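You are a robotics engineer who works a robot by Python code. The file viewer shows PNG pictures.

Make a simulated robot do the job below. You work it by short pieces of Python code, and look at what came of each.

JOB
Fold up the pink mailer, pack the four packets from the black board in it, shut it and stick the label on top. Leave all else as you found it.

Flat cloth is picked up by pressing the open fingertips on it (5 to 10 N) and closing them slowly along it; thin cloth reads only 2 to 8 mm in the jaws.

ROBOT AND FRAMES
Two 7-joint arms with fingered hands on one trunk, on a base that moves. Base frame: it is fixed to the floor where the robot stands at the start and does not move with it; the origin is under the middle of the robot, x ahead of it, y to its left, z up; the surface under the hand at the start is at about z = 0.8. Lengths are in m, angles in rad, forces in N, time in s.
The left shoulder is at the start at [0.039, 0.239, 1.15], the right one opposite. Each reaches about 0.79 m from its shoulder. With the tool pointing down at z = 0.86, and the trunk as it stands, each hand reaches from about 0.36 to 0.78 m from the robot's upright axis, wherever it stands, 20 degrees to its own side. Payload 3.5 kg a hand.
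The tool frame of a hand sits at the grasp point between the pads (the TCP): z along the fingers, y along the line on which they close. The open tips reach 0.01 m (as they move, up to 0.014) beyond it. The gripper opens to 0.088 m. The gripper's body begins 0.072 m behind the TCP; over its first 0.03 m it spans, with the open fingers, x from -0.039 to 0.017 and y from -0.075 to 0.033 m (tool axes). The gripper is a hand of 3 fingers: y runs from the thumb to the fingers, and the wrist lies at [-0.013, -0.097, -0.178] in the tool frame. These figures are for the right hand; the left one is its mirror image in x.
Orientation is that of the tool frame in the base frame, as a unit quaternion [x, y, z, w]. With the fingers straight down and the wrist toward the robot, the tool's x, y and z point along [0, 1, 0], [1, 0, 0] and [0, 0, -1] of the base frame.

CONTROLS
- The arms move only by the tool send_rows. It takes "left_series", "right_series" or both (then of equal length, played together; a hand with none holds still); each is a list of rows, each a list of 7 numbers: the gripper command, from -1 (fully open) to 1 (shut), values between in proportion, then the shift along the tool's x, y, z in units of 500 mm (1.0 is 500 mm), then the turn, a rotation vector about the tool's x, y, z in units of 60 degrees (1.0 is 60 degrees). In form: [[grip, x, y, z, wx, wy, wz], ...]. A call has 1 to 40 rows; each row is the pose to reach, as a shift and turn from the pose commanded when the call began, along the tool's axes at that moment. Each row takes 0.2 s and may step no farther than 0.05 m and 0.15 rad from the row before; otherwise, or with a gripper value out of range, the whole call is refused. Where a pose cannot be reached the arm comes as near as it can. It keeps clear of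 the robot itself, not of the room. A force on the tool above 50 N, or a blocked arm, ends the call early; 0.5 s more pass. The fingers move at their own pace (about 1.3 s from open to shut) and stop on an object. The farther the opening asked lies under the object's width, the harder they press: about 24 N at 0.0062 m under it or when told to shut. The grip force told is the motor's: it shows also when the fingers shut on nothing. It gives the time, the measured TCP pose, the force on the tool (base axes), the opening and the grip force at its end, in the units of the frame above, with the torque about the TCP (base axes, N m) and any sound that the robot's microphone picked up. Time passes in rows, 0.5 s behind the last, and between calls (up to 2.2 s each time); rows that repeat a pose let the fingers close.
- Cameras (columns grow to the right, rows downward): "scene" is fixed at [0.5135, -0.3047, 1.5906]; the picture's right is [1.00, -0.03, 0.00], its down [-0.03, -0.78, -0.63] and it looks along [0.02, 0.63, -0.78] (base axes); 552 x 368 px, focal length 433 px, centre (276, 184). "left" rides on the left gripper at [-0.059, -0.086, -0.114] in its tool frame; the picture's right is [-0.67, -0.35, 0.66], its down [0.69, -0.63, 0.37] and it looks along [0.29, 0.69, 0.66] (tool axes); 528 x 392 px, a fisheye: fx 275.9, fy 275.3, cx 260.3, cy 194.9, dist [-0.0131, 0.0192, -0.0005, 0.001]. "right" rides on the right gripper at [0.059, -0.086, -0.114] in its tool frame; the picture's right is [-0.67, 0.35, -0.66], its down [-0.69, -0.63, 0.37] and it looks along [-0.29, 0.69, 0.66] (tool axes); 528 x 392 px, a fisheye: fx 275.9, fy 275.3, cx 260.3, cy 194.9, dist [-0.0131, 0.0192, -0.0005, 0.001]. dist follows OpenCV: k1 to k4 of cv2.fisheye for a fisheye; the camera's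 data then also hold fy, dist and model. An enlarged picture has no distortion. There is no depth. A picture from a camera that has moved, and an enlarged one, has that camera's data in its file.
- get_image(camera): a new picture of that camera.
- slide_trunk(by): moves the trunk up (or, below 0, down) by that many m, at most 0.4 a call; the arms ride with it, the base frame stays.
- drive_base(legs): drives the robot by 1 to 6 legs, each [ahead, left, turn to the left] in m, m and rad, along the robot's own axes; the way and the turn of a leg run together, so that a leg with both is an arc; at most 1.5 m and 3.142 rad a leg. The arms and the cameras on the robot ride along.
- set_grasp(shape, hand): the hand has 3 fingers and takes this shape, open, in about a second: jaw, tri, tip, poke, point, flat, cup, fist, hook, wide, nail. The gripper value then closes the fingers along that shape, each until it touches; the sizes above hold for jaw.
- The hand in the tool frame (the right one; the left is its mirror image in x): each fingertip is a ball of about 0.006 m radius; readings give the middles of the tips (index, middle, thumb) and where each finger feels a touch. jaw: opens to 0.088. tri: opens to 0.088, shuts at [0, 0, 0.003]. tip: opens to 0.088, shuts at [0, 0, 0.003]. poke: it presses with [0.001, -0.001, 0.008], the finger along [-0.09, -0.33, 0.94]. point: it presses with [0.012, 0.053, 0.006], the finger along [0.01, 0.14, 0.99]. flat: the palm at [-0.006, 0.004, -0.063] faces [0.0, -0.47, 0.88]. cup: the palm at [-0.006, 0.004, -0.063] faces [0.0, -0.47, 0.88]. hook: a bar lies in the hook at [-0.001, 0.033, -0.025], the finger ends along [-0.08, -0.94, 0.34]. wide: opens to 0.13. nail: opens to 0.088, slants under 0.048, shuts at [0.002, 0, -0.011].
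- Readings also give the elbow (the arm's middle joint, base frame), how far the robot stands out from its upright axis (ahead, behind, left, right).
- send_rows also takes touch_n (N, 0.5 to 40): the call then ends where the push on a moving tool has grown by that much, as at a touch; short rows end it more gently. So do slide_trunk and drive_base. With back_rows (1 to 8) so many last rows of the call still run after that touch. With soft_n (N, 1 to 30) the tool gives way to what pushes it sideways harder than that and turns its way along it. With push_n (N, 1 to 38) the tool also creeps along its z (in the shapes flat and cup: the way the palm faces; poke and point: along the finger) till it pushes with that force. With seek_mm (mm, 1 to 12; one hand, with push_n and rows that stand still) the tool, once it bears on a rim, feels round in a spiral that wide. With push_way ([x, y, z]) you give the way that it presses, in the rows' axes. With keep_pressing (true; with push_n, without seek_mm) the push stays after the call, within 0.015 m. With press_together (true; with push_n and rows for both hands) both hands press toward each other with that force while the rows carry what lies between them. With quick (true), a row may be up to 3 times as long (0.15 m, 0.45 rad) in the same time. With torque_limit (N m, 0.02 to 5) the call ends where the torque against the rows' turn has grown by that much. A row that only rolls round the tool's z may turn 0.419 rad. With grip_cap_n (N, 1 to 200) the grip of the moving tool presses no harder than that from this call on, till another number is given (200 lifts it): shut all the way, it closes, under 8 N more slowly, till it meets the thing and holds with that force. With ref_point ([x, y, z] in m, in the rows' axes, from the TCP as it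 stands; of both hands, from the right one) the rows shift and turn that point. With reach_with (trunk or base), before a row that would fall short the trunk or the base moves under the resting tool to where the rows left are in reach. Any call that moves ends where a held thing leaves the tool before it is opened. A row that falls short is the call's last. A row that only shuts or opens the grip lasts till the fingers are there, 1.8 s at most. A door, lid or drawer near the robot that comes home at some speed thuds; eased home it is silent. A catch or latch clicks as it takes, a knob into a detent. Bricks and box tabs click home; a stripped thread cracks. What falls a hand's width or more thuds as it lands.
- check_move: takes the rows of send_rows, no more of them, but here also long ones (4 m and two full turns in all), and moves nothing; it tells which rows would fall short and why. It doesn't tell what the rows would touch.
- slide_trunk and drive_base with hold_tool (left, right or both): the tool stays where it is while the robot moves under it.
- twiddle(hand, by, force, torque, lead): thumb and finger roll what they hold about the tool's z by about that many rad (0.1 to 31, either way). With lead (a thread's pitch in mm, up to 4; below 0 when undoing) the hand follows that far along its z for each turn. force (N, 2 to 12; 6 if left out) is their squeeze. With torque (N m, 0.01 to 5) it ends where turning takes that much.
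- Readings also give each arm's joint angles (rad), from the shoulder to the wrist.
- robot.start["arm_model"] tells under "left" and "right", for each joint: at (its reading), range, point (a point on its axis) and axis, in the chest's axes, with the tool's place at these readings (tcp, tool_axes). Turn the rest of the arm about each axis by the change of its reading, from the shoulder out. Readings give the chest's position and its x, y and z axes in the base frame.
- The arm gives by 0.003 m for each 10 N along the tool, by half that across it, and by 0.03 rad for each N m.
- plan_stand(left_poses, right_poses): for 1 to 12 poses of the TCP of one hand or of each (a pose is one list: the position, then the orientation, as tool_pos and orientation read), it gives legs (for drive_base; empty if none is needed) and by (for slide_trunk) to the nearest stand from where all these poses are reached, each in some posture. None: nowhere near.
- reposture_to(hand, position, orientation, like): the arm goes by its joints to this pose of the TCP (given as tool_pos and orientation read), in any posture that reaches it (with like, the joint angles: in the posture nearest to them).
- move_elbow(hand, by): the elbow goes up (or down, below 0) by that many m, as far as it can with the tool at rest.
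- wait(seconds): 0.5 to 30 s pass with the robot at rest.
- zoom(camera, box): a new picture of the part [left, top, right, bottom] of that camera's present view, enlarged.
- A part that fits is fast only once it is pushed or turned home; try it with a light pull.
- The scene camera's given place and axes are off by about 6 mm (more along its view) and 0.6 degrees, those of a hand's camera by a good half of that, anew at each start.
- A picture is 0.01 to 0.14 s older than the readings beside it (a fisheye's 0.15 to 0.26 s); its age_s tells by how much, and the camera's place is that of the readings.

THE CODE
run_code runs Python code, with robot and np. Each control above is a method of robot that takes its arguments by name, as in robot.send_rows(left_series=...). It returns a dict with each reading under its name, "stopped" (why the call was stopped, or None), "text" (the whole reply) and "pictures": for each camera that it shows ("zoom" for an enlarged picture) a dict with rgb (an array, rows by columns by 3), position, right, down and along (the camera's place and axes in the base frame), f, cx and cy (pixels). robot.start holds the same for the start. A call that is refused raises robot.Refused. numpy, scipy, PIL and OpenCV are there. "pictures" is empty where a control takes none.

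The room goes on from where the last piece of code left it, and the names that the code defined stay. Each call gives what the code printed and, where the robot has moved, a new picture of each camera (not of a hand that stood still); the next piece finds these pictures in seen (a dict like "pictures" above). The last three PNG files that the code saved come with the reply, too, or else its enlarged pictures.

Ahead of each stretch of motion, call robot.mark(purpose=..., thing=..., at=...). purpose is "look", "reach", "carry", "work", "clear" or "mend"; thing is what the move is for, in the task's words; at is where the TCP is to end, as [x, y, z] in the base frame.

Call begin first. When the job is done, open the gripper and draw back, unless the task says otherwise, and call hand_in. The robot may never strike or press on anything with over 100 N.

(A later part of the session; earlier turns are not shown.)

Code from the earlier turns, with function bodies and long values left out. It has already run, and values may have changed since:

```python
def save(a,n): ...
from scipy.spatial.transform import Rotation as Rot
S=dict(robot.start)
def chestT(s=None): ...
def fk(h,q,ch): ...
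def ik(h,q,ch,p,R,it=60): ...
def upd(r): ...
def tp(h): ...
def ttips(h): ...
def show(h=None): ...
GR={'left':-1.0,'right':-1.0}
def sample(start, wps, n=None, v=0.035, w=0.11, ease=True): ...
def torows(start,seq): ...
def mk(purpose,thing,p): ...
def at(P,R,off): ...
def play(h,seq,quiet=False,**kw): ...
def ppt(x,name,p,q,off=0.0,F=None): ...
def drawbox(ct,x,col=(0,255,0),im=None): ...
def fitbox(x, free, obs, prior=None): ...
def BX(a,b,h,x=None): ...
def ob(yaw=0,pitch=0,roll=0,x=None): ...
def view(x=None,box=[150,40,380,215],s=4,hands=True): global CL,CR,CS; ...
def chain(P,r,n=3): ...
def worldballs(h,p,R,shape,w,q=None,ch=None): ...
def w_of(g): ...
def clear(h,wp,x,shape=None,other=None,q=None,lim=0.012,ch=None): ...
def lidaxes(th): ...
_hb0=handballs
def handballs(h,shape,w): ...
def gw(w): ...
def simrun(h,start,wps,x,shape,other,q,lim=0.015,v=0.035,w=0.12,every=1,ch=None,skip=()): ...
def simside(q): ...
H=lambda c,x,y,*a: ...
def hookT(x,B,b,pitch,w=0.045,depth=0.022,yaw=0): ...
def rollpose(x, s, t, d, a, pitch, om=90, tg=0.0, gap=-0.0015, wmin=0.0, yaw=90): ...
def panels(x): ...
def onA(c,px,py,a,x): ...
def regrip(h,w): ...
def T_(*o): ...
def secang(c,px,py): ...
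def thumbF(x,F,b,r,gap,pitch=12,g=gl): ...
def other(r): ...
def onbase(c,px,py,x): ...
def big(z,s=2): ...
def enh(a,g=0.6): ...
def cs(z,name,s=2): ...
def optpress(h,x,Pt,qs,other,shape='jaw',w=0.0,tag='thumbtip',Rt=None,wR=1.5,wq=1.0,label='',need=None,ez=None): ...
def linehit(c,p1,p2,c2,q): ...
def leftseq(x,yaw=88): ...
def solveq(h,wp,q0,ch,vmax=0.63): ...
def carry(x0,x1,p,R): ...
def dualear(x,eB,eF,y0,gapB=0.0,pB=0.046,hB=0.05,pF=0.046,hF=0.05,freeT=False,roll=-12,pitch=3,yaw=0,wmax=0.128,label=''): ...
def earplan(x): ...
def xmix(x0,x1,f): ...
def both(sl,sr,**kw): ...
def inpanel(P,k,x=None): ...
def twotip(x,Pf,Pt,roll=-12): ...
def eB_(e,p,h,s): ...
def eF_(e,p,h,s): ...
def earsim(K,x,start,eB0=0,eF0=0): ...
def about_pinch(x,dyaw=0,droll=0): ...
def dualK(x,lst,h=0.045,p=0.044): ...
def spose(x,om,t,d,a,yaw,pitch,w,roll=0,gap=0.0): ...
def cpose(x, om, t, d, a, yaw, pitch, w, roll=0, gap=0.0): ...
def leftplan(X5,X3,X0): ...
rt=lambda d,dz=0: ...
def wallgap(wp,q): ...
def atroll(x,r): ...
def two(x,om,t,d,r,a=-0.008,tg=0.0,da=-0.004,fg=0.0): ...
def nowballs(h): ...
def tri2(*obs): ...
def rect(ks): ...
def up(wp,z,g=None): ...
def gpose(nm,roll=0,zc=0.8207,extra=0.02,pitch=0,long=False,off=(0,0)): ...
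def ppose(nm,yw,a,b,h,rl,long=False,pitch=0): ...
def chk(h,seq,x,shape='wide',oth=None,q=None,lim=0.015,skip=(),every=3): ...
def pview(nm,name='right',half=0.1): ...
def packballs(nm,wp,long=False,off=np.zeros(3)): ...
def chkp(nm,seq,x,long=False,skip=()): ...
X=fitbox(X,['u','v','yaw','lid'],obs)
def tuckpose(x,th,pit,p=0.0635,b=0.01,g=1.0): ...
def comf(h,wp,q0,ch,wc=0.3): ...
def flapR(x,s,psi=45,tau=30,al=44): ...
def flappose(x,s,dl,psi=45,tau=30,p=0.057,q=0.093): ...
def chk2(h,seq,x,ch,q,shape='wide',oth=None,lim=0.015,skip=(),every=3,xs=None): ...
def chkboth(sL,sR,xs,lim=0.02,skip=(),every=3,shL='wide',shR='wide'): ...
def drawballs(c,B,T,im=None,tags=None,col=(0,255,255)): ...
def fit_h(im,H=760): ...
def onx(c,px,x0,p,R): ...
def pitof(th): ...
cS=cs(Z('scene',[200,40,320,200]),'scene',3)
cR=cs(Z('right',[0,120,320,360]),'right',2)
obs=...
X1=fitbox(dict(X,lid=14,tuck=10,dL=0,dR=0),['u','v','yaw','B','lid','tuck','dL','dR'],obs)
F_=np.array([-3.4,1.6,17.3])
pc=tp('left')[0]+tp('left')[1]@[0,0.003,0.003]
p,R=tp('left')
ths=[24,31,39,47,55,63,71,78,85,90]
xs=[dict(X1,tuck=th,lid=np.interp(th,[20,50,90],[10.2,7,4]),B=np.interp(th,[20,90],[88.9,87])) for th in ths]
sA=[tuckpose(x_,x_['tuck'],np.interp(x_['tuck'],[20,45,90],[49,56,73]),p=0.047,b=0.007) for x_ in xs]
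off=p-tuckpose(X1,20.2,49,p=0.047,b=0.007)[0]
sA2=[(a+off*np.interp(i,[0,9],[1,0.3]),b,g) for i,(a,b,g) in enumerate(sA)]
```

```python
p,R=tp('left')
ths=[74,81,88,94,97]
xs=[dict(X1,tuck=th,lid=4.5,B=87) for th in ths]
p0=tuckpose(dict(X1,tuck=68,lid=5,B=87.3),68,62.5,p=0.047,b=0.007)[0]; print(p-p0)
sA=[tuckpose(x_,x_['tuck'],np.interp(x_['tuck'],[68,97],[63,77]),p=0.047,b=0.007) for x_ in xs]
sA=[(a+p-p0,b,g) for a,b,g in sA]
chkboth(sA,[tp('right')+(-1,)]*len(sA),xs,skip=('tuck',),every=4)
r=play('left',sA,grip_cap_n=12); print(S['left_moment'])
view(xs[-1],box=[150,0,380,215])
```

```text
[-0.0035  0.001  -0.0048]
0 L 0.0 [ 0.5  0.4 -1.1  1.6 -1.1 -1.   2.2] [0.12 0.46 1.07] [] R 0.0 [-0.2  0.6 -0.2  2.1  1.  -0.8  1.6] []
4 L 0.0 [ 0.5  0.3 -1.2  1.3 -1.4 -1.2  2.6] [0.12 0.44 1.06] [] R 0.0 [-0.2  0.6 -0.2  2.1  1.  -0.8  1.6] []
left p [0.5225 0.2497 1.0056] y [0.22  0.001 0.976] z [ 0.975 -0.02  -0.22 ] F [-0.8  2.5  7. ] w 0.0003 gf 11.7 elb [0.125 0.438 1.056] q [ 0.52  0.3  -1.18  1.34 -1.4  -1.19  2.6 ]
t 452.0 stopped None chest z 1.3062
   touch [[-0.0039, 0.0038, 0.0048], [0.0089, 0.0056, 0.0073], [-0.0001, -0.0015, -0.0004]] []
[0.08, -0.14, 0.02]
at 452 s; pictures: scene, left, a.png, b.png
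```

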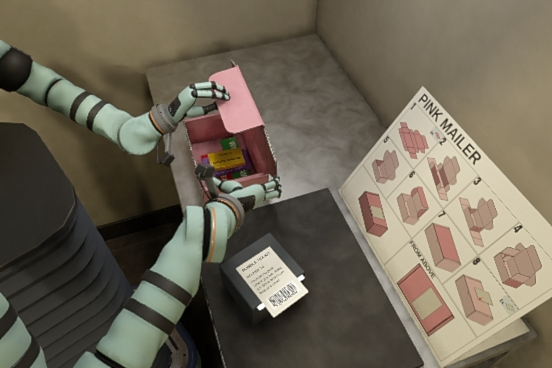

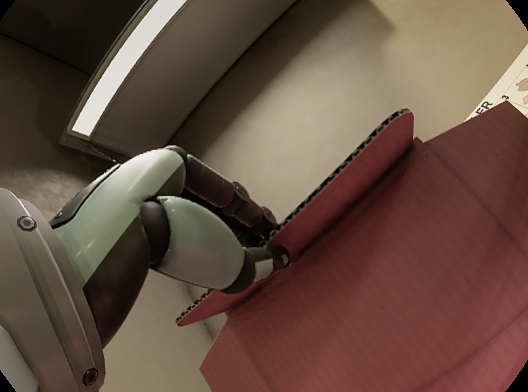

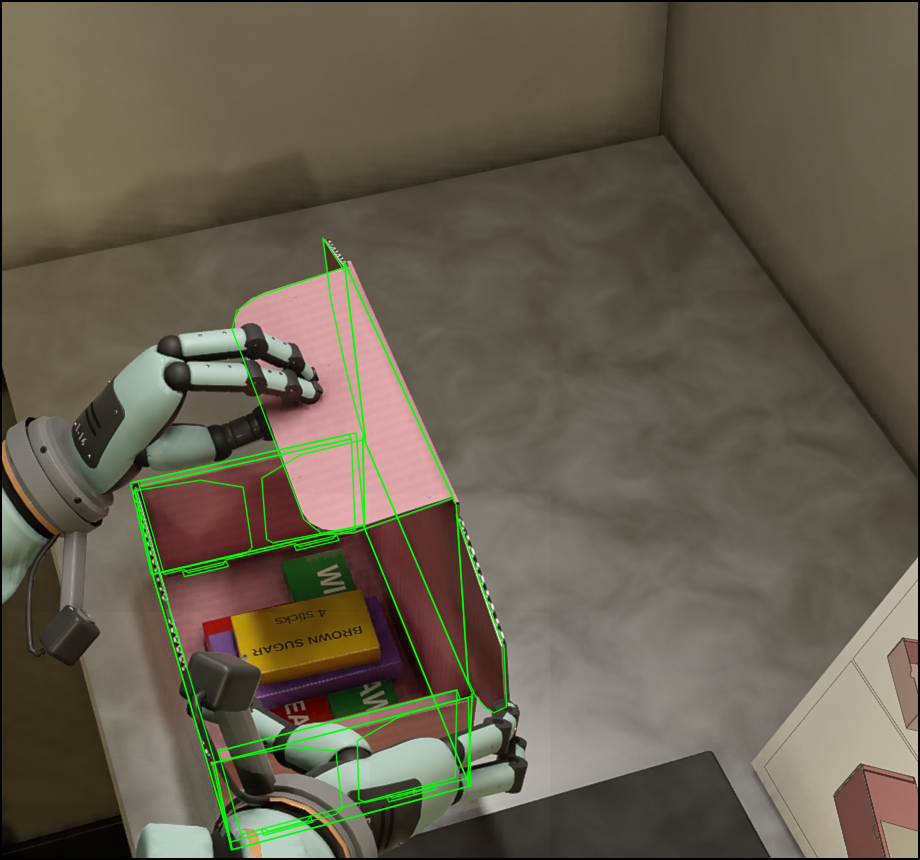

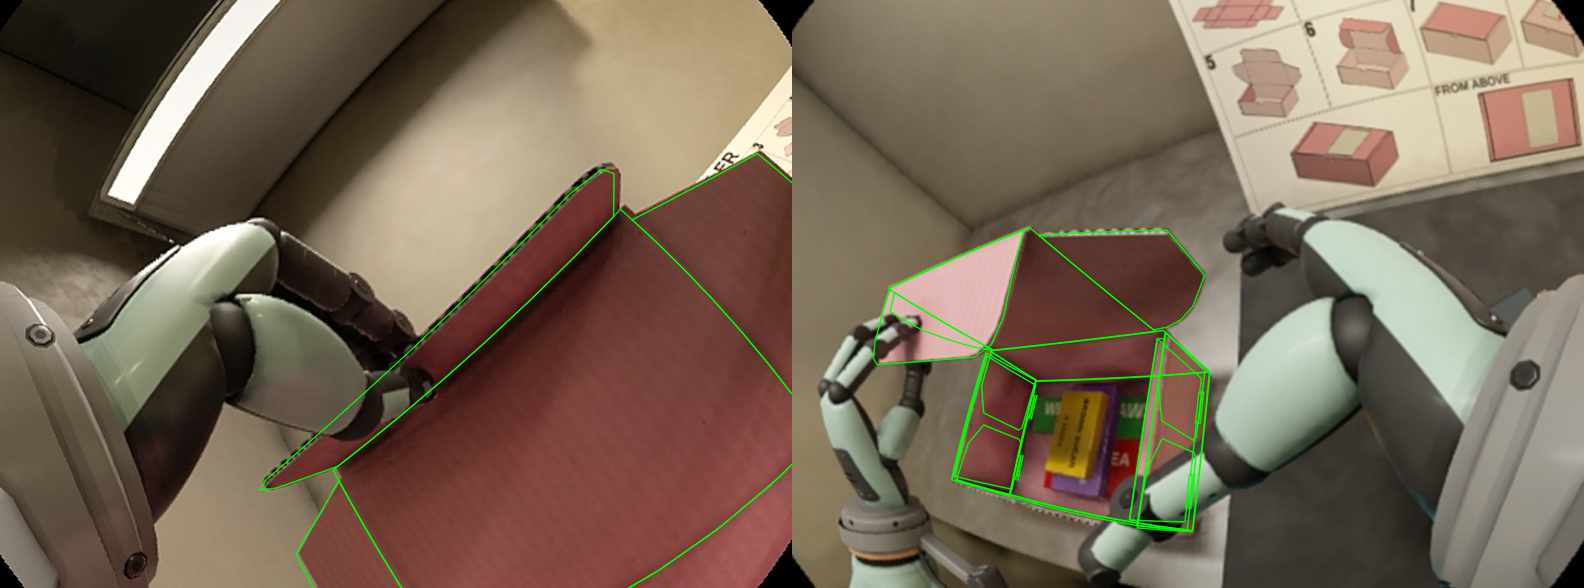

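```python
_hbw=handballs
def handballs(h,shape,w):
    if shape!='wide': return _hb0(h,shape,w)
    w=w*0.13/0.088; B,T=_hb0(h,'jaw',min(w,0.088)); sg=-1 if h=='left' else 1
    I=lambda ws,vs:tuple(np.interp(w,ws,[v[i] for v in vs]) for i in range(2)); ws=[0,0.04,0.088,0.13]
    ix=[I(ws,[(.022,-.026),(.037,-.028),(.05,-.036),(.057,-.046)]),I(ws,[(.013,-.008),(.031,-.008),(.052,-.014),(.067,-.028)]),I(ws,[(.006,.003),(.026,.003),(.049,.001),(.0703,-.013)])]
    tb=[I(ws,[(-.021,-.044),(-.034,-.043),(-.038,-.046),(-.043,-.049)]),I(ws,[(-.015,-.016),(-.033,-.015),(-.047,-.019),(-.060,-.028)]),I(ws,[(-.007,.003),(-.0266,.0015),(-.05,.0),(-.0716,-.0127)])]
    n1=np.array(chain([(0.002,.026,-.06)]+[(0.0047,)+p for p in ix],[.009,.008,.007,.006])); n2=np.array(chain([(-.017,.026,-.06)]+[(x,)+p for x,p in zip((-.015,-.012,-.009),ix)],[.009,.008,.007,.006])); n3=np.array(chain([(0,-.0236,-.0723)]+[(0,)+p for p in tb],[.0135,.010,.0075,.0062]))
    N=np.vstack([n1,n2,n3]); N[:,0]*=sg; B[:len(N)]=N
    return B,T
def fpinch(x,s,dl,psi,tau=25,p=0.047,q=0.09,g=1.0,out=0.0):
    k='dL' if s>0 else 'dR'; xx=dict(x); xx[k]=dl; R=flapR(x,s,psi,tau,0); eb=BX(0,1,0,x)-BX(0,0,0,x)
    return (at(ppt(xx,k,p,q,-0.0015)+s*out*eb,R,[0,0,0.003]),R,g)
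def fpush(x,s,dl,psi,tau=25,p=0.045,q=0.094,w=0.088,gap=0.0):
    h='left' if s>0 else 'right'; k='dL' if s>0 else 'dR'; xx=dict(x); xx[k]=dl; R=flapR(x,s,psi,tau,0)
    B,T=handballs(h,'wide',w*0.088/0.13); tip=B[T=='indextip'][-1,:3]
    return (at(ppt(xx,k,p,q,-0.003-0.0055-gap),R,tip),R,gw(w))
X2=dict(X1,B=85,lid=3,tuck=50,dL=0,dR=0,u=0.5045,v=0.2425,yaw=-1.8)
p,R=tp('left'); xr=dict(X1,lid=4.5,B=87)
rel1=[tuckpose(xr,80,68,p=0.047,b=0.007,g=gw(0.025)),tuckpose(xr,68,60,p=0.05,b=0.007,g=gw(0.05))]
e1=rel1[-1]; e2=(e1[0]-0.05*e1[1][:,2],e1[1],gw(0.05))
preL=fpinch(X2,1,0,70,g=gw(0.045),out=0.04); preR=fpinch(X2,-1,0,70,g=gw(0.045),out=0.04)
mix=lambda A,B_,f:Rot.from_rotvec(Rot.from_matrix(B_@A.T).as_rotvec()*f).as_matrix()@A
sL=sample((p,R,1.0),rel1,n=4,ease=False)+sample(e1,[e2,(np.array([0.47,0.35,1.045]),mix(e2[1],preL[1],0.4),gw(0.045)),(np.array([0.52,0.445,0.995]),mix(e2[1],preL[1],0.8),gw(0.045)),preL],v=0.04,w=0.13); n=len(sL); print(n)
sR=[tp('right')+(GR['right'],)]*(n-9)+sample(tp('right')+(GR['right'],),[(np.array([0.54,0.03,0.98]),mix(tp('right')[1],preR[1],0.6),gw(0.07)),preR],n=9)
xs=[dict(xr,tuck=t) for t in (85,70,58,50)]+[X2]*(n-4)
chkboth(sL,sR,xs,lim=0.015)
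qL=np.array(S['left_joint angles']); qR=np.array(S['right_joint angles']); ch=chestT()
for a,b in zip(sL,sR): qL,_=ik('left',qL,ch,a[0],a[1]); qR,_=ik('right',qR,ch,b[0],b[1])
print('---')
for nm,f,dl,ld,psi in (('pinch',fpinch,0,3,70),('pinch',fpinch,10,3,52),('pinch',fpinch,45,3,60),('push',fpush,50,3,65),('push',fpush,95,3,65),('push',fpush,95,28,65),('push',fpush,95,53,65)):
    xx=dict(X2,lid=ld,dL=dl,dR=dl); a=f(xx,1,dl,psi); b=f(xx,-1,dl,psi)
    qR,eR,oR=clear('right',b,xx,'wide',None,qR,0.015,ch); ot=worldballs('right',b[0],b[1],'wide',w_of(b[2]),qR,ch); qL,eL,oL=clear('left',a,xx,'wide',ot,qL,0.015,ch)
    fl=lambda o:[c for c in o if not(c[2] in('dL','dR') and c[1]=='indextip')][:4]
    print(nm,dl,ld,np.round(qL,1),np.round(fk('left',qL,ch)[2][3],2),fl(oL),'\n    R',np.round(qR,1),np.round(fk('right',qR,ch)[2][3],2),fl(oR))
```

```text
18
0 L 0.0 [ 0.5  0.3 -1.2  1.4 -1.3 -1.1  2.5] [0.12 0.45 1.06] [(-2, 'indextip', 'tuck'), (-2, 'middletip', 'tuck'), (3, 'index', 'tuck')] R 0.0 [-0.2  0.6 -0.2  2.1  1.  -0.8  1.6] []
1 L 0.0 [ 0.5  0.4 -1.1  1.5 -1.2 -1.   2.3] [0.12 0.46 1.06] [(1, 'indextip', 'tuck'), (1, 'middletip', 'tuck'), (4, 'index', 'tuck')] R 0.0 [-0.2  0.6 -0.2  2.1  1.  -0.8  1.6] []
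2 L 0.0 [ 0.5  0.4 -1.1  1.6 -1.  -1.   2.1] [0.12 0.46 1.06] [(3, 'indextip', 'tuck'), (3, 'middletip', 'tuck'), (5, 'index', 'tuck')] R 0.0 [-0.2  0.6 -0.2  2.1  1.  -0.8  1.6] []
3 L 0.0 [ 0.5  0.4 -1.1  1.7 -0.9 -0.9  2. ] [0.12 0.47 1.07] [(7, 'indextip', 'tuck'), (7, 'middletip', 'tuck'), (9, 'index', 'tuck')] R 0.0 [-0.2  0.6 -0.2  2.1  1.  -0.8  1.6] []
4 L 0.0 [ 0.5  0.4 -1.1  1.8 -0.8 -1.   1.9] [0.11 0.47 1.07] [(2, 'indextip', 'tuck'), (2, 'middletip', 'tuck'), (10, 'index', 'tuck')] R 0.0 [-0.2  0.6 -0.2  2.1  1.  -0.8  1.6] []
6 L 0.0 [ 0.4  0.6 -1.   2.  -0.7 -0.9  1.9] [0.08 0.5  1.07] [] R 0.0 [-0.2  0.6 -0.2  2.1  1.  -0.8  1.6] []
9 L 0.0 [ 0.4  0.8 -0.9  2.  -0.4 -0.7  2. ] [0.05 0.56 1.11] [] R 0.0 [-0.2  0.6 -0.2  2.1  1.  -0.8  1.6] []
12 L 0.0 [ 0.6  0.9 -0.9  1.7 -0.2 -0.2  2.1] [0.06 0.58 1.15] [] R 0.0 [-0.2  0.5 -0.1  2.   0.8 -0.7  1.5] []
15 L 0.0 [ 0.8  0.8 -1.2  1.2 -0.1  0.3  2.2] [0.13 0.57 1.18] [] R 0.0 [-0.1  0.4 -0.1  1.9  0.6 -0.6  1.5] []
17 L 0.0 [ 1.   0.6 -1.3  0.7 -0.1  0.7  2.3] [0.2  0.51 1.18] [] R 0.0 [-0.1  0.3 -0.1  1.9  0.5 -0.6  1.4] []
---
pinch 0 3 [ 1.   0.6 -1.3  0.8 -0.1  0.5  2.3] [0.19 0.52 1.17] [(-3, 'middletip', 'dL'), (-2, 'middle', 'dL'), (-1, 'thumbtip', 'dL'), (0, 'index', 'dL')] 
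    R [-0.   0.2 -0.1  1.8  0.4 -0.6  1.4] [ 0.17 -0.16  1.01] [(-3, 'middletip', 'dR'), (-2, 'middle', 'dR'), (-1, 'thumbtip', 'dR'), (0, 'index', 'dR')]
pinch 10 3 [ 0.7  0.6 -1.   1.2  0.  -0.1  2.4] [0.14 0.53 1.13] [(-4, 'middle', 'dL'), (-4, 'middletip', 'dL'), (-2, 'thumbtip', 'dL'), (-1, 'index', 'dL')] 
    R [-0.1 -0.3  0.   1.9 -0.2 -0.6  1.5] [ 0.11 -0.04  1.02] [(-4, 'middle', 'dR'), (-4, 'middletip', 'dR'), (-2, 'thumbtip', 'dR'), (-1, 'index', 'dR')]
pinch 45 3 [ 0.8  0.7 -1.1  1.3  0.   0.   2.3] [0.14 0.55 1.15] [(-1, 'middletip', 'dL'), (-1, 'thumbtip', 'dL'), (1, 'thumb', 'dL'), (3, 'index', 'dL')] 
    R [-0.2 -0.1 -0.1  1.9  0.  -0.6  1.5] [ 0.11 -0.08  1.01] [(-1, 'middletip', 'dR'), (-1, 'thumbtip', 'dR'), (1, 'thumb', 'dR'), (3, 'index', 'dR')]
push 50 3 [ 0.7  0.8 -1.1  1.4  0.   0.   2.3] [0.11 0.57 1.15] [(2, 'middletip', 'dL'), (4, 'index', 'dL'), (8, 'middle', 'dL')] 
    R [-0.3 -0.1 -0.2  2.   0.  -0.6  1.4] [ 0.08 -0.1   1.01] [(2, 'middletip', 'dR'), (4, 'index', 'dR'), (8, 'middle', 'dR')]
push 95 3 [ 0.6  0.8 -1.1  1.6  0.  -0.1  2.3] [0.1  0.56 1.14] [(5, 'middletip', 'dL'), (8, 'index', 'dL'), (14, 'middle', 'dL')] 
    R [-0.3 -0.2 -0.2  2.  -0.1 -0.6  1.4] [ 0.07 -0.07  1.02] [(5, 'middletip', 'dR'), (8, 'index', 'dR'), (14, 'middle', 'dR')]
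push 95 28 [ 0.5  0.8 -1.   1.6 -0.1 -0.1  2.3] [0.06 0.56 1.12] [(5, 'middletip', 'dL'), (8, 'index', 'dL'), (15, 'middle', 'dL')] 
    R [-0.4 -0.2 -0.3  1.9 -0.2 -0.4  1.4] [ 0.03 -0.07  1.03] [(5, 'middletip', 'dR'), (8, 'index', 'dR'), (15, 'middle', 'dR')]
push 95 53 [ 0.4  0.7 -1.   1.5 -0.2  0.   2.2] [0.04 0.54 1.09] [(6, 'middletip', 'dL'), (6, 'middletip', 'sL'), (8, 'index', 'dL'), (9, 'middletip', 'iL')] 
    R [-0.5 -0.3 -0.3  1.8 -0.3 -0.2  1.4] [ 0.02 -0.07  1.03] [(6, 'middletip', 'dR'), (6, 'middletip', 'sR'), (8, 'index', 'dR'), (9, 'middletip', 'iR')]
at 452 s; pictures: none, as the robot has not moved
```

```python
for tau in (25,40):
  for h,s,q0 in (('right',-1,np.array(S['right_joint angles'])),('left',1,np.array([0.4,0.4,-0.3,1.4,1.5,-1.0,0.8])),('left',1,np.array([0.8,0.8,-1.0,1.4,-0.5,-0.6,2.3]))):
    q=q0; print(tau,h)
    for nm,f,dl,ld,psi in (('pinch',fpinch,0,3,70),('pinch',fpinch,10,3,55),('pinch',fpinch,45,3,62),('push',fpush,95,3,70),('push',fpush,95,53,70)):
        xx=dict(X2,lid=ld,dL=dl,dR=dl); a=f(xx,s,dl,psi,tau=tau); q,c_=comf(h,a,q,ch); print('   ',nm,dl,ld,round(c_,1),np.round(q,1),np.round(fk(h,q,ch)[2][3],2))
```

```text
25 right
    pinch 0 3 0.0 [-0.   0.3 -0.2  1.8  0.2 -0.6  1.7] [ 0.19 -0.19  1.02]
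    pinch 10 3 0.0 [-0.   0.3 -0.4  1.9 -0.3 -0.9  2.4] [ 0.19 -0.19  1.01]
    pinch 45 3 0.0 [-0.   0.4 -0.4  1.9 -0.3 -0.8  2.4] [ 0.19 -0.21  1.02]
    push 95 3 0.0 [-0.1  0.4 -0.6  2.  -0.3 -0.8  2.3] [ 0.17 -0.2   1.02]
    push 95 53 0.4 [-0.2  0.3 -0.6  1.9 -0.7 -0.6  2.5] [ 0.11 -0.19  1.01]
25 left
    pinch 0 3 0.0 [ 0.7  0.3 -0.3  0.8  1.9 -0.9  0.1] [0.17 0.46 1.1 ]
    pinch 10 3 0.1 [ 0.5  0.3 -0.3  1.2  1.3 -0.6  0.6] [0.12 0.45 1.06]
    pinch 45 3 0.0 [ 0.5  0.3 -0.3  1.2  1.5 -0.7  0.5] [0.11 0.46 1.06]
    push 95 3 0.0 [ 0.3  0.4 -0.4  1.5  1.5 -0.8  0.5] [0.06 0.46 1.04]
    push 95 53 0.0 [ 0.1  0.3 -0.3  1.5  1.7 -0.8  0.2] [0.01 0.44 1.02]
25 left
    pinch 0 3 30.4 [ 1.   0.6 -1.3  0.8 -0.1  0.5  2.3] [0.19 0.52 1.17]
    pinch 10 3 8.4 [ 0.8  0.7 -1.1  1.2 -0.  -0.   2.4] [0.15 0.54 1.14]
    pinch 45 3 12.0 [ 0.8  0.7 -1.1  1.3 -0.   0.1  2.4] [0.14 0.55 1.15]
    push 95 3 11.2 [ 0.7  0.8 -1.2  1.5 -0.   0.1  2.3] [0.11 0.57 1.15]
    push 95 53 14.8 [ 0.5  0.8 -1.1  1.5 -0.   0.2  2.1] [0.06 0.55 1.11]
40 right
    pinch 0 3 0.0 [ 0.1  0.3 -0.2  1.9  0.3 -1.   1.7] [ 0.21 -0.18  1.02]
    pinch 10 3 0.0 [ 0.1  0.3 -0.4  1.9 -0.  -1.3  2.2] [ 0.22 -0.17  1.02]
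    pinch 45 3 0.0 [ 0.1  0.4 -0.4  2.   0.1 -1.2  2.2] [ 0.21 -0.19  1.02]
    push 95 3 0.0 [ 0.   0.3 -0.6  2.1  0.  -1.2  2.1] [ 0.19 -0.19  1.02]
    push 95 53 0.0 [-0.1  0.3 -0.7  2.  -0.3 -1.   2.3] [ 0.14 -0.2   1.01]
40 left
    pinch 0 3 0.0 [ 0.7  0.3 -0.3  1.   1.4 -0.9  0.5] [0.17 0.46 1.1 ]
    pinch 10 3 0.0 [ 0.5  0.3 -0.3  1.3  0.9 -0.8  1. ] [0.13 0.46 1.07]
    pinch 45 3 0.0 [ 0.5  0.4 -0.4  1.4  1.1 -0.8  0.9] [0.12 0.47 1.07]
    push 95 3 0.0 [ 0.4  0.4 -0.4  1.6  1.2 -0.9  0.9] [0.07 0.48 1.05]
    push 95 53 0.0 [ 0.2  0.5 -0.5  1.6  1.2 -0.7  0.7] [0.01 0.47 1.04]
40 left
    pinch 0 3 19.5 [ 1.2  0.7 -1.6  1.   0.   0.2  2.5] [0.21 0.53 1.23]
    pinch 10 3 0.0 [ 0.6  0.5 -0.7  1.3  0.9 -0.6  1.3] [0.14 0.51 1.11]
    pinch 45 3 0.0 [ 0.6  0.6 -0.7  1.4  1.1 -0.6  1.1] [0.12 0.52 1.11]
    push 95 3 0.0 [ 0.5  0.6 -0.7  1.6  1.1 -0.6  1.1] [0.08 0.53 1.1 ]
    push 95 53 0.0 [ 0.2  0.6 -0.6  1.6  1.1 -0.6  0.8] [0.02 0.5  1.06]
at 452 s; pictures: none, as the robot has not moved
```

```python
TAU=38
preL=fpinch(X2,1,0,74,tau=TAU,g=gw(0.045),out=0.04); preR=fpinch(X2,-1,0,74,tau=TAU,g=gw(0.045),out=0.04)
p,R=tp('left')
rel1=[tuckpose(xr,80,66,p=0.047,b=0.007,g=gw(0.025)),tuckpose(xr,68,54,p=0.05,b=0.007,g=gw(0.05))]
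e1=rel1[-1]; e2=(e1[0]+[-0.045,0.01,0.022],ob(-5,38),gw(0.05))
m1=(np.array([0.46,0.36,1.04]),mix(ob(-10,15),preL[1],0.35),gw(0.045)); m2=(np.array([0.52,0.445,1.0]),mix(ob(-10,15),preL[1],0.8),gw(0.045))
sL=sample((p,R,1.0),rel1,n=4,ease=False)+sample(e1,[e2,m1,m2,preL],v=0.04,w=0.135); n=len(sL); print(n)
sR=[tp('right')+(GR['right'],)]*(n-9)+sample(tp('right')+(GR['right'],),[(np.array([0.54,0.03,0.98]),mix(tp('right')[1],preR[1],0.6),gw(0.07)),preR],n=9)
xs=[dict(xr,tuck=t) for t in (85,70,58,50)]+[X2]*(n-4)
chkboth(sL,sR,xs,lim=0.015,every=2)
print(robot.check_move(left_series=torows(tp('left'),sL),right_series=torows(tp('right'),sR))['text'])
```

```text
17
0 L 0.0 [ 0.5  0.3 -1.1  1.5 -1.3 -1.1  2.4] [0.12 0.45 1.06] [(-1, 'middletip', 'tuck'), (0, 'indextip', 'tuck'), (5, 'index', 'tuck')] R 0.0 [-0.2  0.6 -0.2  2.1  1.  -0.8  1.6] []
1 L 0.0 [ 0.5  0.4 -1.1  1.6 -1.1 -1.   2.2] [0.12 0.46 1.06] [(3, 'indextip', 'tuck'), (3, 'middletip', 'tuck'), (7, 'index', 'tuck')] R 0.0 [-0.2  0.6 -0.2  2.1  1.  -0.8  1.6] []
2 L 0.0 [ 0.5  0.4 -1.1  1.7 -0.9 -0.9  2. ] [0.12 0.46 1.07] [(4, 'indextip', 'tuck'), (4, 'middletip', 'tuck'), (7, 'index', 'tuck')] R 0.0 [-0.2  0.6 -0.2  2.1  1.  -0.8  1.6] []
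3 L 0.0 [ 0.5  0.4 -1.   1.7 -0.6 -0.9  1.8] [0.12 0.47 1.07] [(8, 'indextip', 'tuck'), (8, 'middletip', 'tuck'), (10, 'index', 'tuck')] R 0.0 [-0.2  0.6 -0.2  2.1  1.  -0.8  1.6] []
4 L 0.0 [ 0.6  0.4 -1.   1.8 -0.5 -1.   1.7] [0.12 0.48 1.08] [(-5, 'indextip', 'tuck'), (-5, 'middletip', 'tuck'), (-2, 'index', 'tuck')] R 0.0 [-0.2  0.6 -0.2  2.1  1.  -0.8  1.6] []
5 L 0.0 [ 0.6  0.5 -1.   2.  -0.2 -1.   1.5] [0.12 0.5  1.09] [(7, 'indextip', 'tuck'), (7, 'middletip', 'tuck'), (13, 'middle', 'tuck')] R 0.0 [-0.2  0.6 -0.2  2.1  1.  -0.8  1.6] []
6 L 0.0 [ 0.6  0.6 -1.   2.1  0.1 -1.1  1.4] [0.12 0.52 1.11] [] R 0.0 [-0.2  0.6 -0.2  2.1  1.  -0.8  1.6] []
8 L 0.0 [ 0.7  0.8 -1.   2.1  0.5 -1.   1.4] [0.11 0.57 1.15] [] R 0.0 [-0.1  0.6 -0.2  2.1  1.  -0.8  1.6] []
10 L 0.0 [ 0.8  1.  -1.1  2.   0.9 -0.8  1.2] [0.1  0.6  1.21] [] R 0.0 [-0.1  0.6 -0.2  2.   0.9 -0.8  1.6] []
12 L 0.0 [ 0.9  1.  -1.2  1.7  1.3 -0.4  0.9] [0.11 0.6  1.23] [] R 0.0 [-0.1  0.6 -0.1  2.   0.8 -0.9  1.6] []
14 L 0.0 [ 0.9  0.8 -1.1  1.2  2.2 -0.5  0.2] [0.14 0.58 1.19] [] R 0.0 [-0.   0.5 -0.2  2.   0.6 -0.9  1.6] []
16 L 0.0 [ 0.9  0.6 -0.9  0.8  2.4 -0.7 -0. ] [0.19 0.51 1.17] [] R 0.0 [ 0.   0.4 -0.2  1.9  0.5 -0.9  1.6] []
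every row is in reach
left fingertips at the last pose, as now bent (base frame): [[0.44, 0.594, 0.969], [0.437, 0.6, 0.958], [0.428, 0.591, 0.968]]
right fingertips at the last pose, as now bent (base frame): [[0.608, 0.215, 0.985], [0.609, 0.208, 0.972], [0.467, 0.212, 0.981]]
at 452 s; pictures: scene
```

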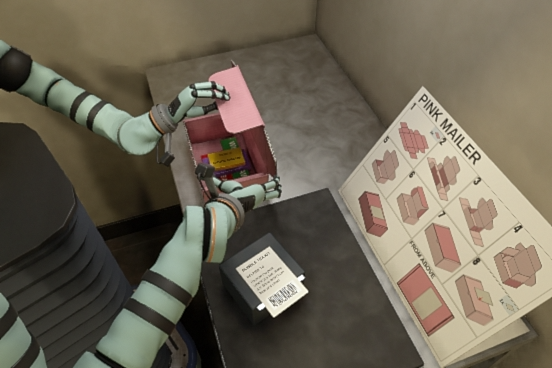

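```python
mk('reach','mailer dust flaps',preL[0])
r=both(sL,sR)
view(X2,box=[150,0,380,215])
```

```text
left p [0.5919 0.4335 0.9658] y [ 0.97   0.244 -0.012] z [ 0.185 -0.763 -0.62 ] F [ 0.4 -0.9  0. ] w 0.0445 gf 0.0 elb [0.193 0.517 1.163] q [ 0.9   0.55 -0.88  0.78  2.29 -0.7   0.03]
right p [0.5807 0.0464 0.9722] y [ 0.951 -0.31   0.   ] z [ 0.244  0.747 -0.619] F [ 0.7 -0.1 -0.4] w 0.046 gf 0.0 elb [ 0.204 -0.223  1.032] q [-0.01  0.43 -0.15  1.94  0.5  -0.9   1.56]
t 456.7 stopped None chest z 1.3062
[] [[-0.0039, 0.0038, 0.0048], [0.0089, 0.0056, 0.0073], [-0.0001, -0.0015, -0.0004]] [[0.0045, 0.0219, 0.0026], None, [0.0002, -0.028, 0.0028]]
at 457 s; pictures: scene, right, left, a.png, b.png
```

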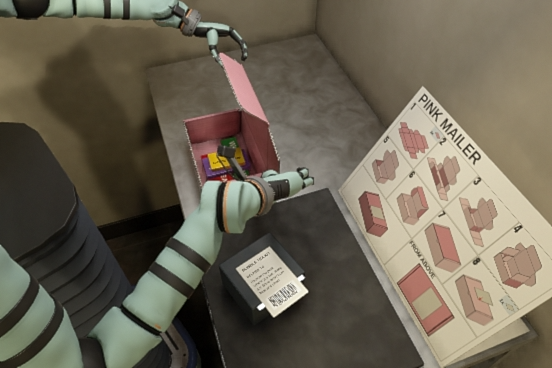

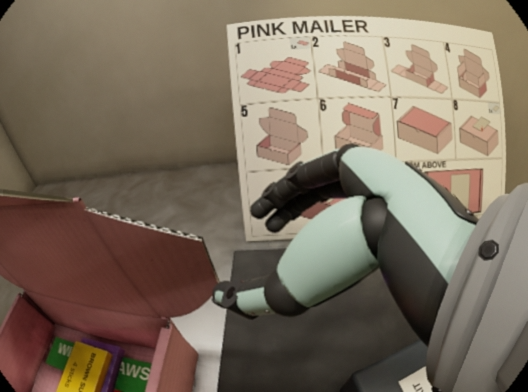

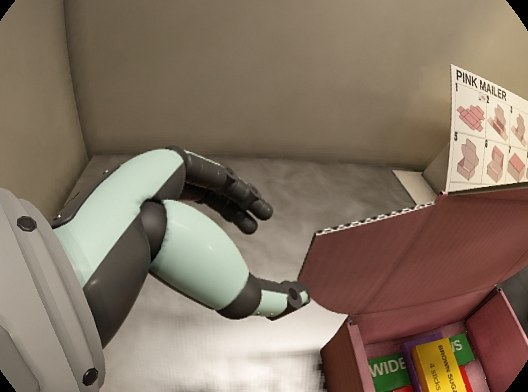

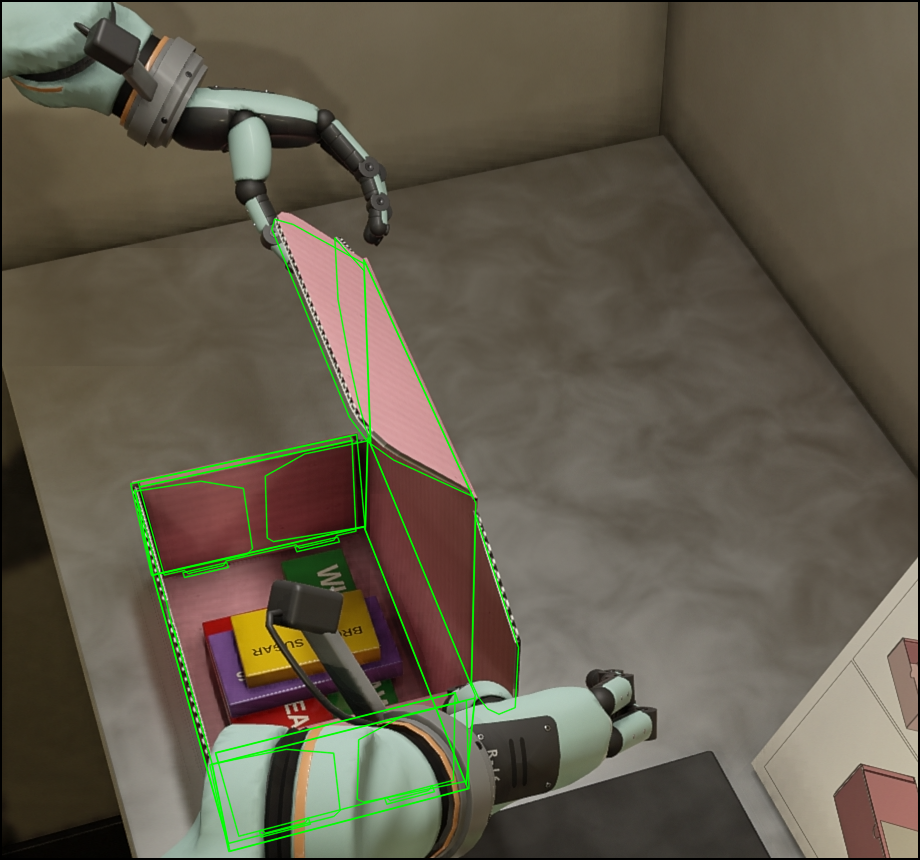

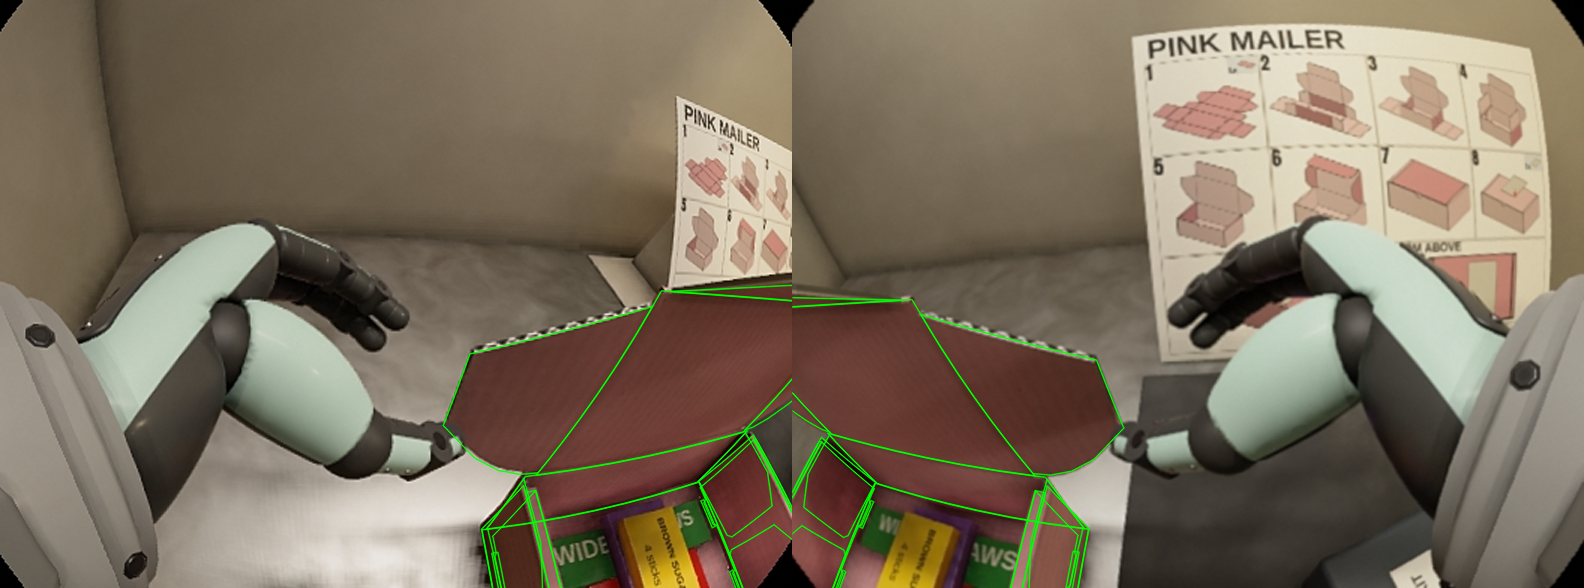

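```python
X2['tuck']=47
aL=fpinch(X2,1,0,72,tau=TAU,g=gw(0.03)); aR=fpinch(X2,-1,0,72,tau=TAU,g=gw(0.03))
sL=sample(tp('left')+(GR['left'],),[aL],n=3,ease=False)+[(aL[0],aL[1],1.0)]
sR=sample(tp('right')+(GR['right'],),[aR],n=3,ease=False)+[(aR[0],aR[1],1.0)]
mk('reach','mailer dust flaps',aL[0])
r=both(sL,sR,grip_cap_n=14)
print(inpanel(np.array(ttips('left')),'dL',X2),inpanel(np.array(ttips('right')),'dR',X2))
view(X2,box=[150,0,380,215])
```

```text
left p [0.5909 0.3909 0.9744] y [0.962 0.274 0.   ] z [ 0.217 -0.76  -0.613] F [-0.1 -2.7 -0.1] w 0.0024 gf 13.8 elb [0.188 0.532 1.17 ] q [ 0.92  0.61 -1.07  1.02  2.18 -0.44  0.2 ]
right p [0.5792 0.0895 0.973 ] y [ 0.941 -0.339 -0.005] z [ 0.265  0.745 -0.612] F [-0.8  1.7  1.5] w 0.0 gf 13.9 elb [ 0.203 -0.176  1.014] q [ 0.04  0.28 -0.18  1.91  0.36 -0.96  1.6 ]
t 459.6 stopped None chest z 1.306
[] [[-0.0041, -0.0017, 0.0028], [0.0099, 0.001, 0.0015], [-0.0011, -0.0037, 0.0025]] [[0.0026, -0.0008, 0.0025], [-0.0102, 0.0009, 0.002], [0.0008, -0.0041, 0.0029]]
[[ 0.0431  0.0961 -0.0047]
 [ 0.0522  0.0856 -0.0061]
 [ 0.0445  0.092   0.0058]] [[ 0.0453  0.0922 -0.0023]
 [ 0.0513  0.0842 -0.0044]
 [ 0.0444  0.0901  0.0058]]
at 460 s; pictures: scene, right, left, a.png, b.png
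```

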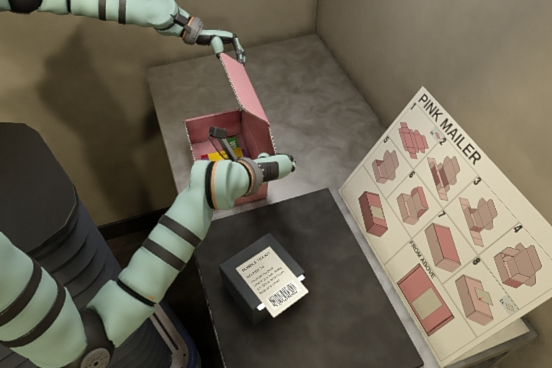

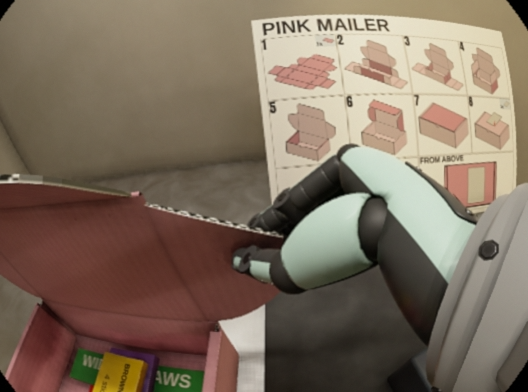

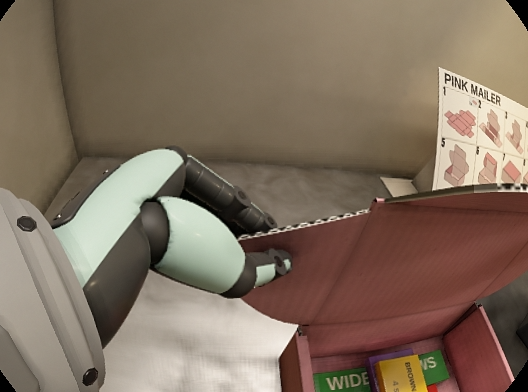

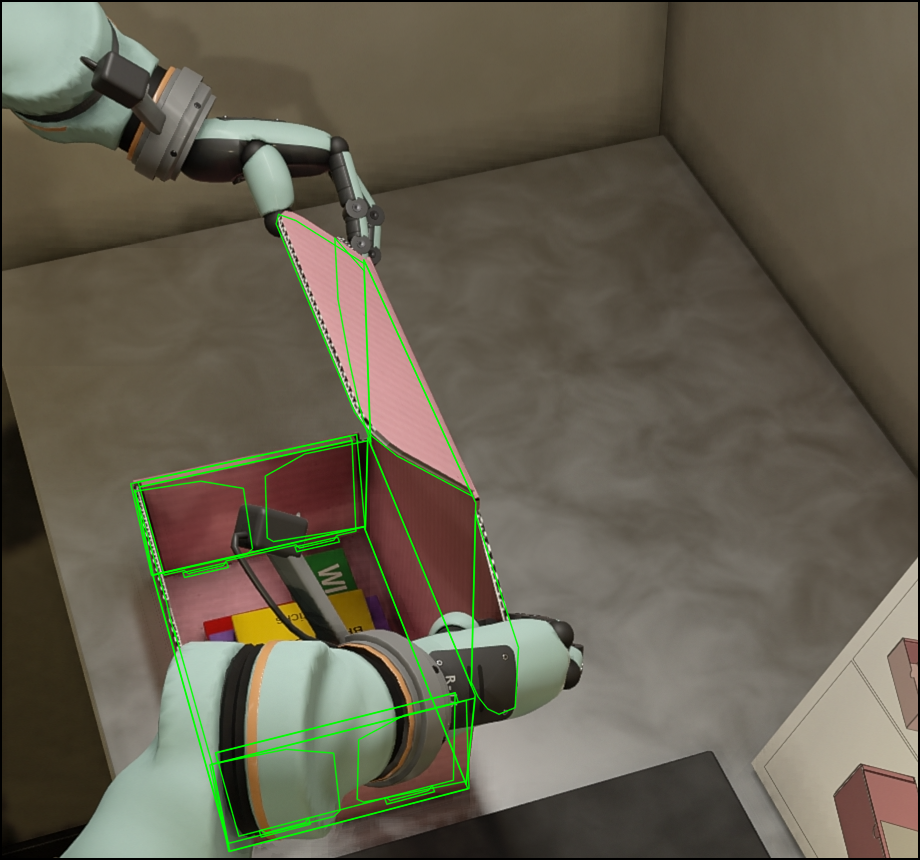

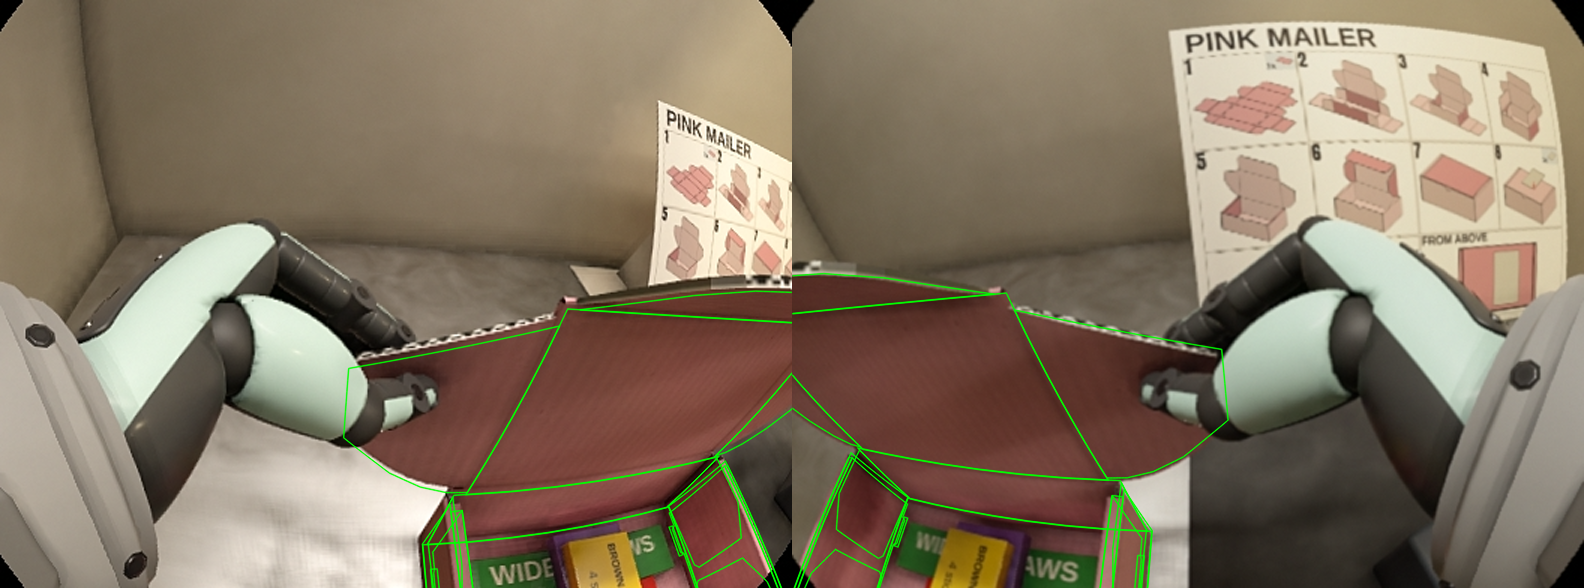

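```python
plan=[(3,67,1.0),(8,62,2.5),(15,59,3),(23,58,3),(31,58,2.5),(39,60,2),(46,62,1.5),(50,63,1.5)]
def fseq(s,h):
    p0=fpinch(X2,s,0,72,tau=TAU,p=0.046,q=0.091)[0]; off=tp(h)[0]-p0; print(h,off)
    return [(lambda w_:(w_[0]+off,w_[1],1.0))(fpinch(X2,s,dl,psi,tau=TAU,p=0.046,q=0.091,out=-e/1000)) for dl,psi,e in plan]
sL=fseq(1,'left'); sR=fseq(-1,'right'); xs=[dict(X2,dL=d,dR=d) for d,_,_ in plan]
chkboth(sL,sR,xs,skip=('dL','dR'),every=1)
print(robot.check_move(left_series=torows(tp('left'),sL),right_series=torows(tp('right'),sR))['text'])
```

```text
left [ 0.0012 -0.0003  0.0013]
right [-0.0011  0.0007 -0.0001]
0 L 0.0 [ 1.   0.7 -1.2  1.1  2.1 -0.2  0.4] [0.18 0.54 1.19] [] R 0.0 [ 0.   0.2 -0.2  1.9  0.2 -1.   1.7] []
1 L 0.0 [ 1.2  0.7 -1.7  1.2  2.   0.1  0.6] [0.21 0.55 1.24] [] R 0.0 [-0.   0.1 -0.2  1.9  0.1 -1.   1.7] []
2 L 0.0 [ 1.3  0.7 -1.9  1.3  2.2  0.3  0.6] [0.22 0.54 1.27] [] R 0.0 [-0.   0.  -0.2  2.  -0.  -1.   1.7] []
3 L 0.0 [ 1.4  0.7 -2.   1.3  2.3  0.4  0.5] [0.22 0.54 1.28] [] R 0.0 [-0.  -0.  -0.2  2.  -0.  -1.1  1.8] []
4 L 0.0 [ 1.4  0.7 -2.   1.4  2.3  0.4  0.5] [0.22 0.54 1.28] [] R 0.0 [-0.1 -0.  -0.2  2.  -0.1 -1.1  1.8] []
5 L 0.0 [ 1.3  0.7 -2.   1.4  2.2  0.4  0.5] [0.22 0.55 1.28] [] R 0.0 [-0.1  0.  -0.2  2.  -0.  -1.1  1.7] []
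6 L 0.0 [ 1.3  0.8 -2.   1.4  2.1  0.4  0.5] [0.21 0.55 1.27] [] R 0.0 [-0.1  0.  -0.2  2.   0.  -1.   1.7] []
7 L 0.0 [ 1.3  0.8 -1.9  1.4  2.1  0.3  0.6] [0.21 0.55 1.27] [] R 0.0 [-0.1  0.  -0.2  2.   0.  -1.   1.7] []
every row is in reach
left fingertips at the last pose, as now bent (base frame): [[0.418, 0.526, 0.978], [0.414, 0.534, 0.967], [0.408, 0.521, 0.975]]
right fingertips at the last pose, as now bent (base frame): [[0.488, 0.271, 0.973], [0.489, 0.264, 0.965], [0.478, 0.27, 0.972]]
at 460 s; pictures: scene
```

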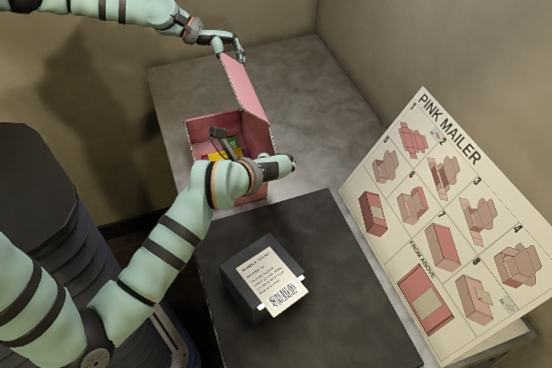

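```python
mk('work','mailer dust flaps',sL[-1][0])
r=upd(robot.move_elbow(hand='left',by=-0.075)); show()
sL=fseq(1,'left'); sR=fseq(-1,'right')
chkboth(sL,sR,xs,skip=('dL','dR'),every=2)
```

```text
left p [0.5906 0.3912 0.9745] y [0.962 0.274 0.   ] z [ 0.217 -0.76  -0.613] F [ 0.3 -1.1  0.7] w 0.0012 gf 14.2 elb [0.174 0.464 1.099] q [ 0.68  0.3  -0.27  1.    1.51 -0.92  0.41]
right p [0.5792 0.0894 0.9729] y [ 0.941 -0.339 -0.005] z [ 0.265  0.745 -0.612] F [-0.4  2.7  1.2] w 0.0 gf 13.9 elb [ 0.203 -0.176  1.014] q [ 0.04  0.28 -0.18  1.91  0.36 -0.96  1.6 ]
t 460.8 stopped None chest z 1.306
left [0.0009 0.0001 0.0014]
right [-0.001   0.0006 -0.0002]
0 L 0.0 [ 0.6  0.3 -0.3  1.1  1.4 -0.8  0.6] [0.16 0.46 1.09] [] R 0.0 [ 0.   0.2 -0.2  1.9  0.2 -1.   1.7] []
2 L 0.0 [ 0.5  0.3 -0.3  1.3  1.1 -0.8  0.9] [0.13 0.46 1.07] [] R 0.0 [-0.   0.  -0.2  2.  -0.  -1.   1.7] []
4 L 0.0 [ 0.5  0.3 -0.3  1.4  1.  -0.8  0.9] [0.12 0.46 1.06] [] R 0.0 [-0.1 -0.  -0.2  2.  -0.1 -1.1  1.8] []
6 L 0.0 [ 0.5  0.3 -0.3  1.4  1.1 -0.8  0.9] [0.12 0.47 1.06] [] R 0.0 [-0.1  0.  -0.2  2.   0.  -1.   1.7] []
7 L 0.0 [ 0.5  0.3 -0.3  1.4  1.1 -0.8  0.8] [0.12 0.47 1.07] [] R 0.0 [-0.1  0.  -0.2  2.   0.  -1.   1.7] []
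at 461 s; pictures: scene
```

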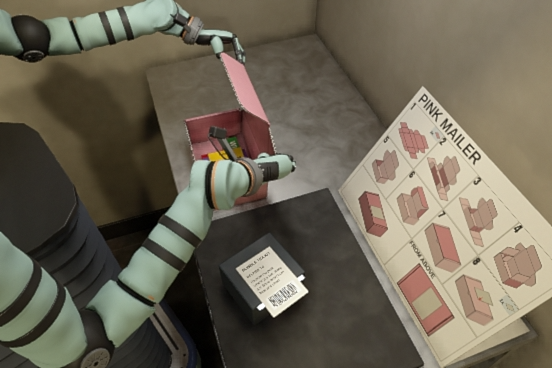

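```python
r=both(sL,sR,grip_cap_n=14)
print(inpanel(np.array(ttips('left')),'dL',xs[-1]),inpanel(np.array(ttips('right')),'dR',xs[-1]))
view(xs[-1],box=[150,0,380,215])
```

```text
left p [0.5546 0.38   0.9749] y [0.898 0.441 0.002] z [ 0.346 -0.703 -0.621] F [-0.2 10.4 -0.9] w 0.0022 gf 14.1 elb [0.112 0.465 1.063] q [ 0.47  0.32 -0.3   1.4   1.09 -0.86  0.86]
right p [0.5444 0.1018 0.973 ] y [ 0.871 -0.491  0.01 ] z [ 0.39   0.68  -0.621] F [-0.3 -9.4  0.2] w 0.0 gf 14.1 elb [ 0.176 -0.165  1.01 ] q [-0.03  0.22 -0.33  2.01  0.01 -1.1   1.97]
t 462.9 stopped None chest z 1.3064
[] [[-0.006, 0.0, 0.003], [0.0107, 0.0002, 0.0015], [-0.0008, -0.003, 0.0029]] [[0.0087, 0.0031, 0.0057], None, [0.0026, -0.0039, 0.0001]]
[[ 0.042   0.097  -0.0055]
 [ 0.0516  0.084  -0.0124]
 [ 0.0513  0.0924 -0.0002]] [[ 0.041   0.0955 -0.0076]
 [ 0.0541  0.0836 -0.0104]
 [ 0.0499  0.0927  0.0032]]
at 463 s; pictures: scene, right, left, a.png, b.png
```

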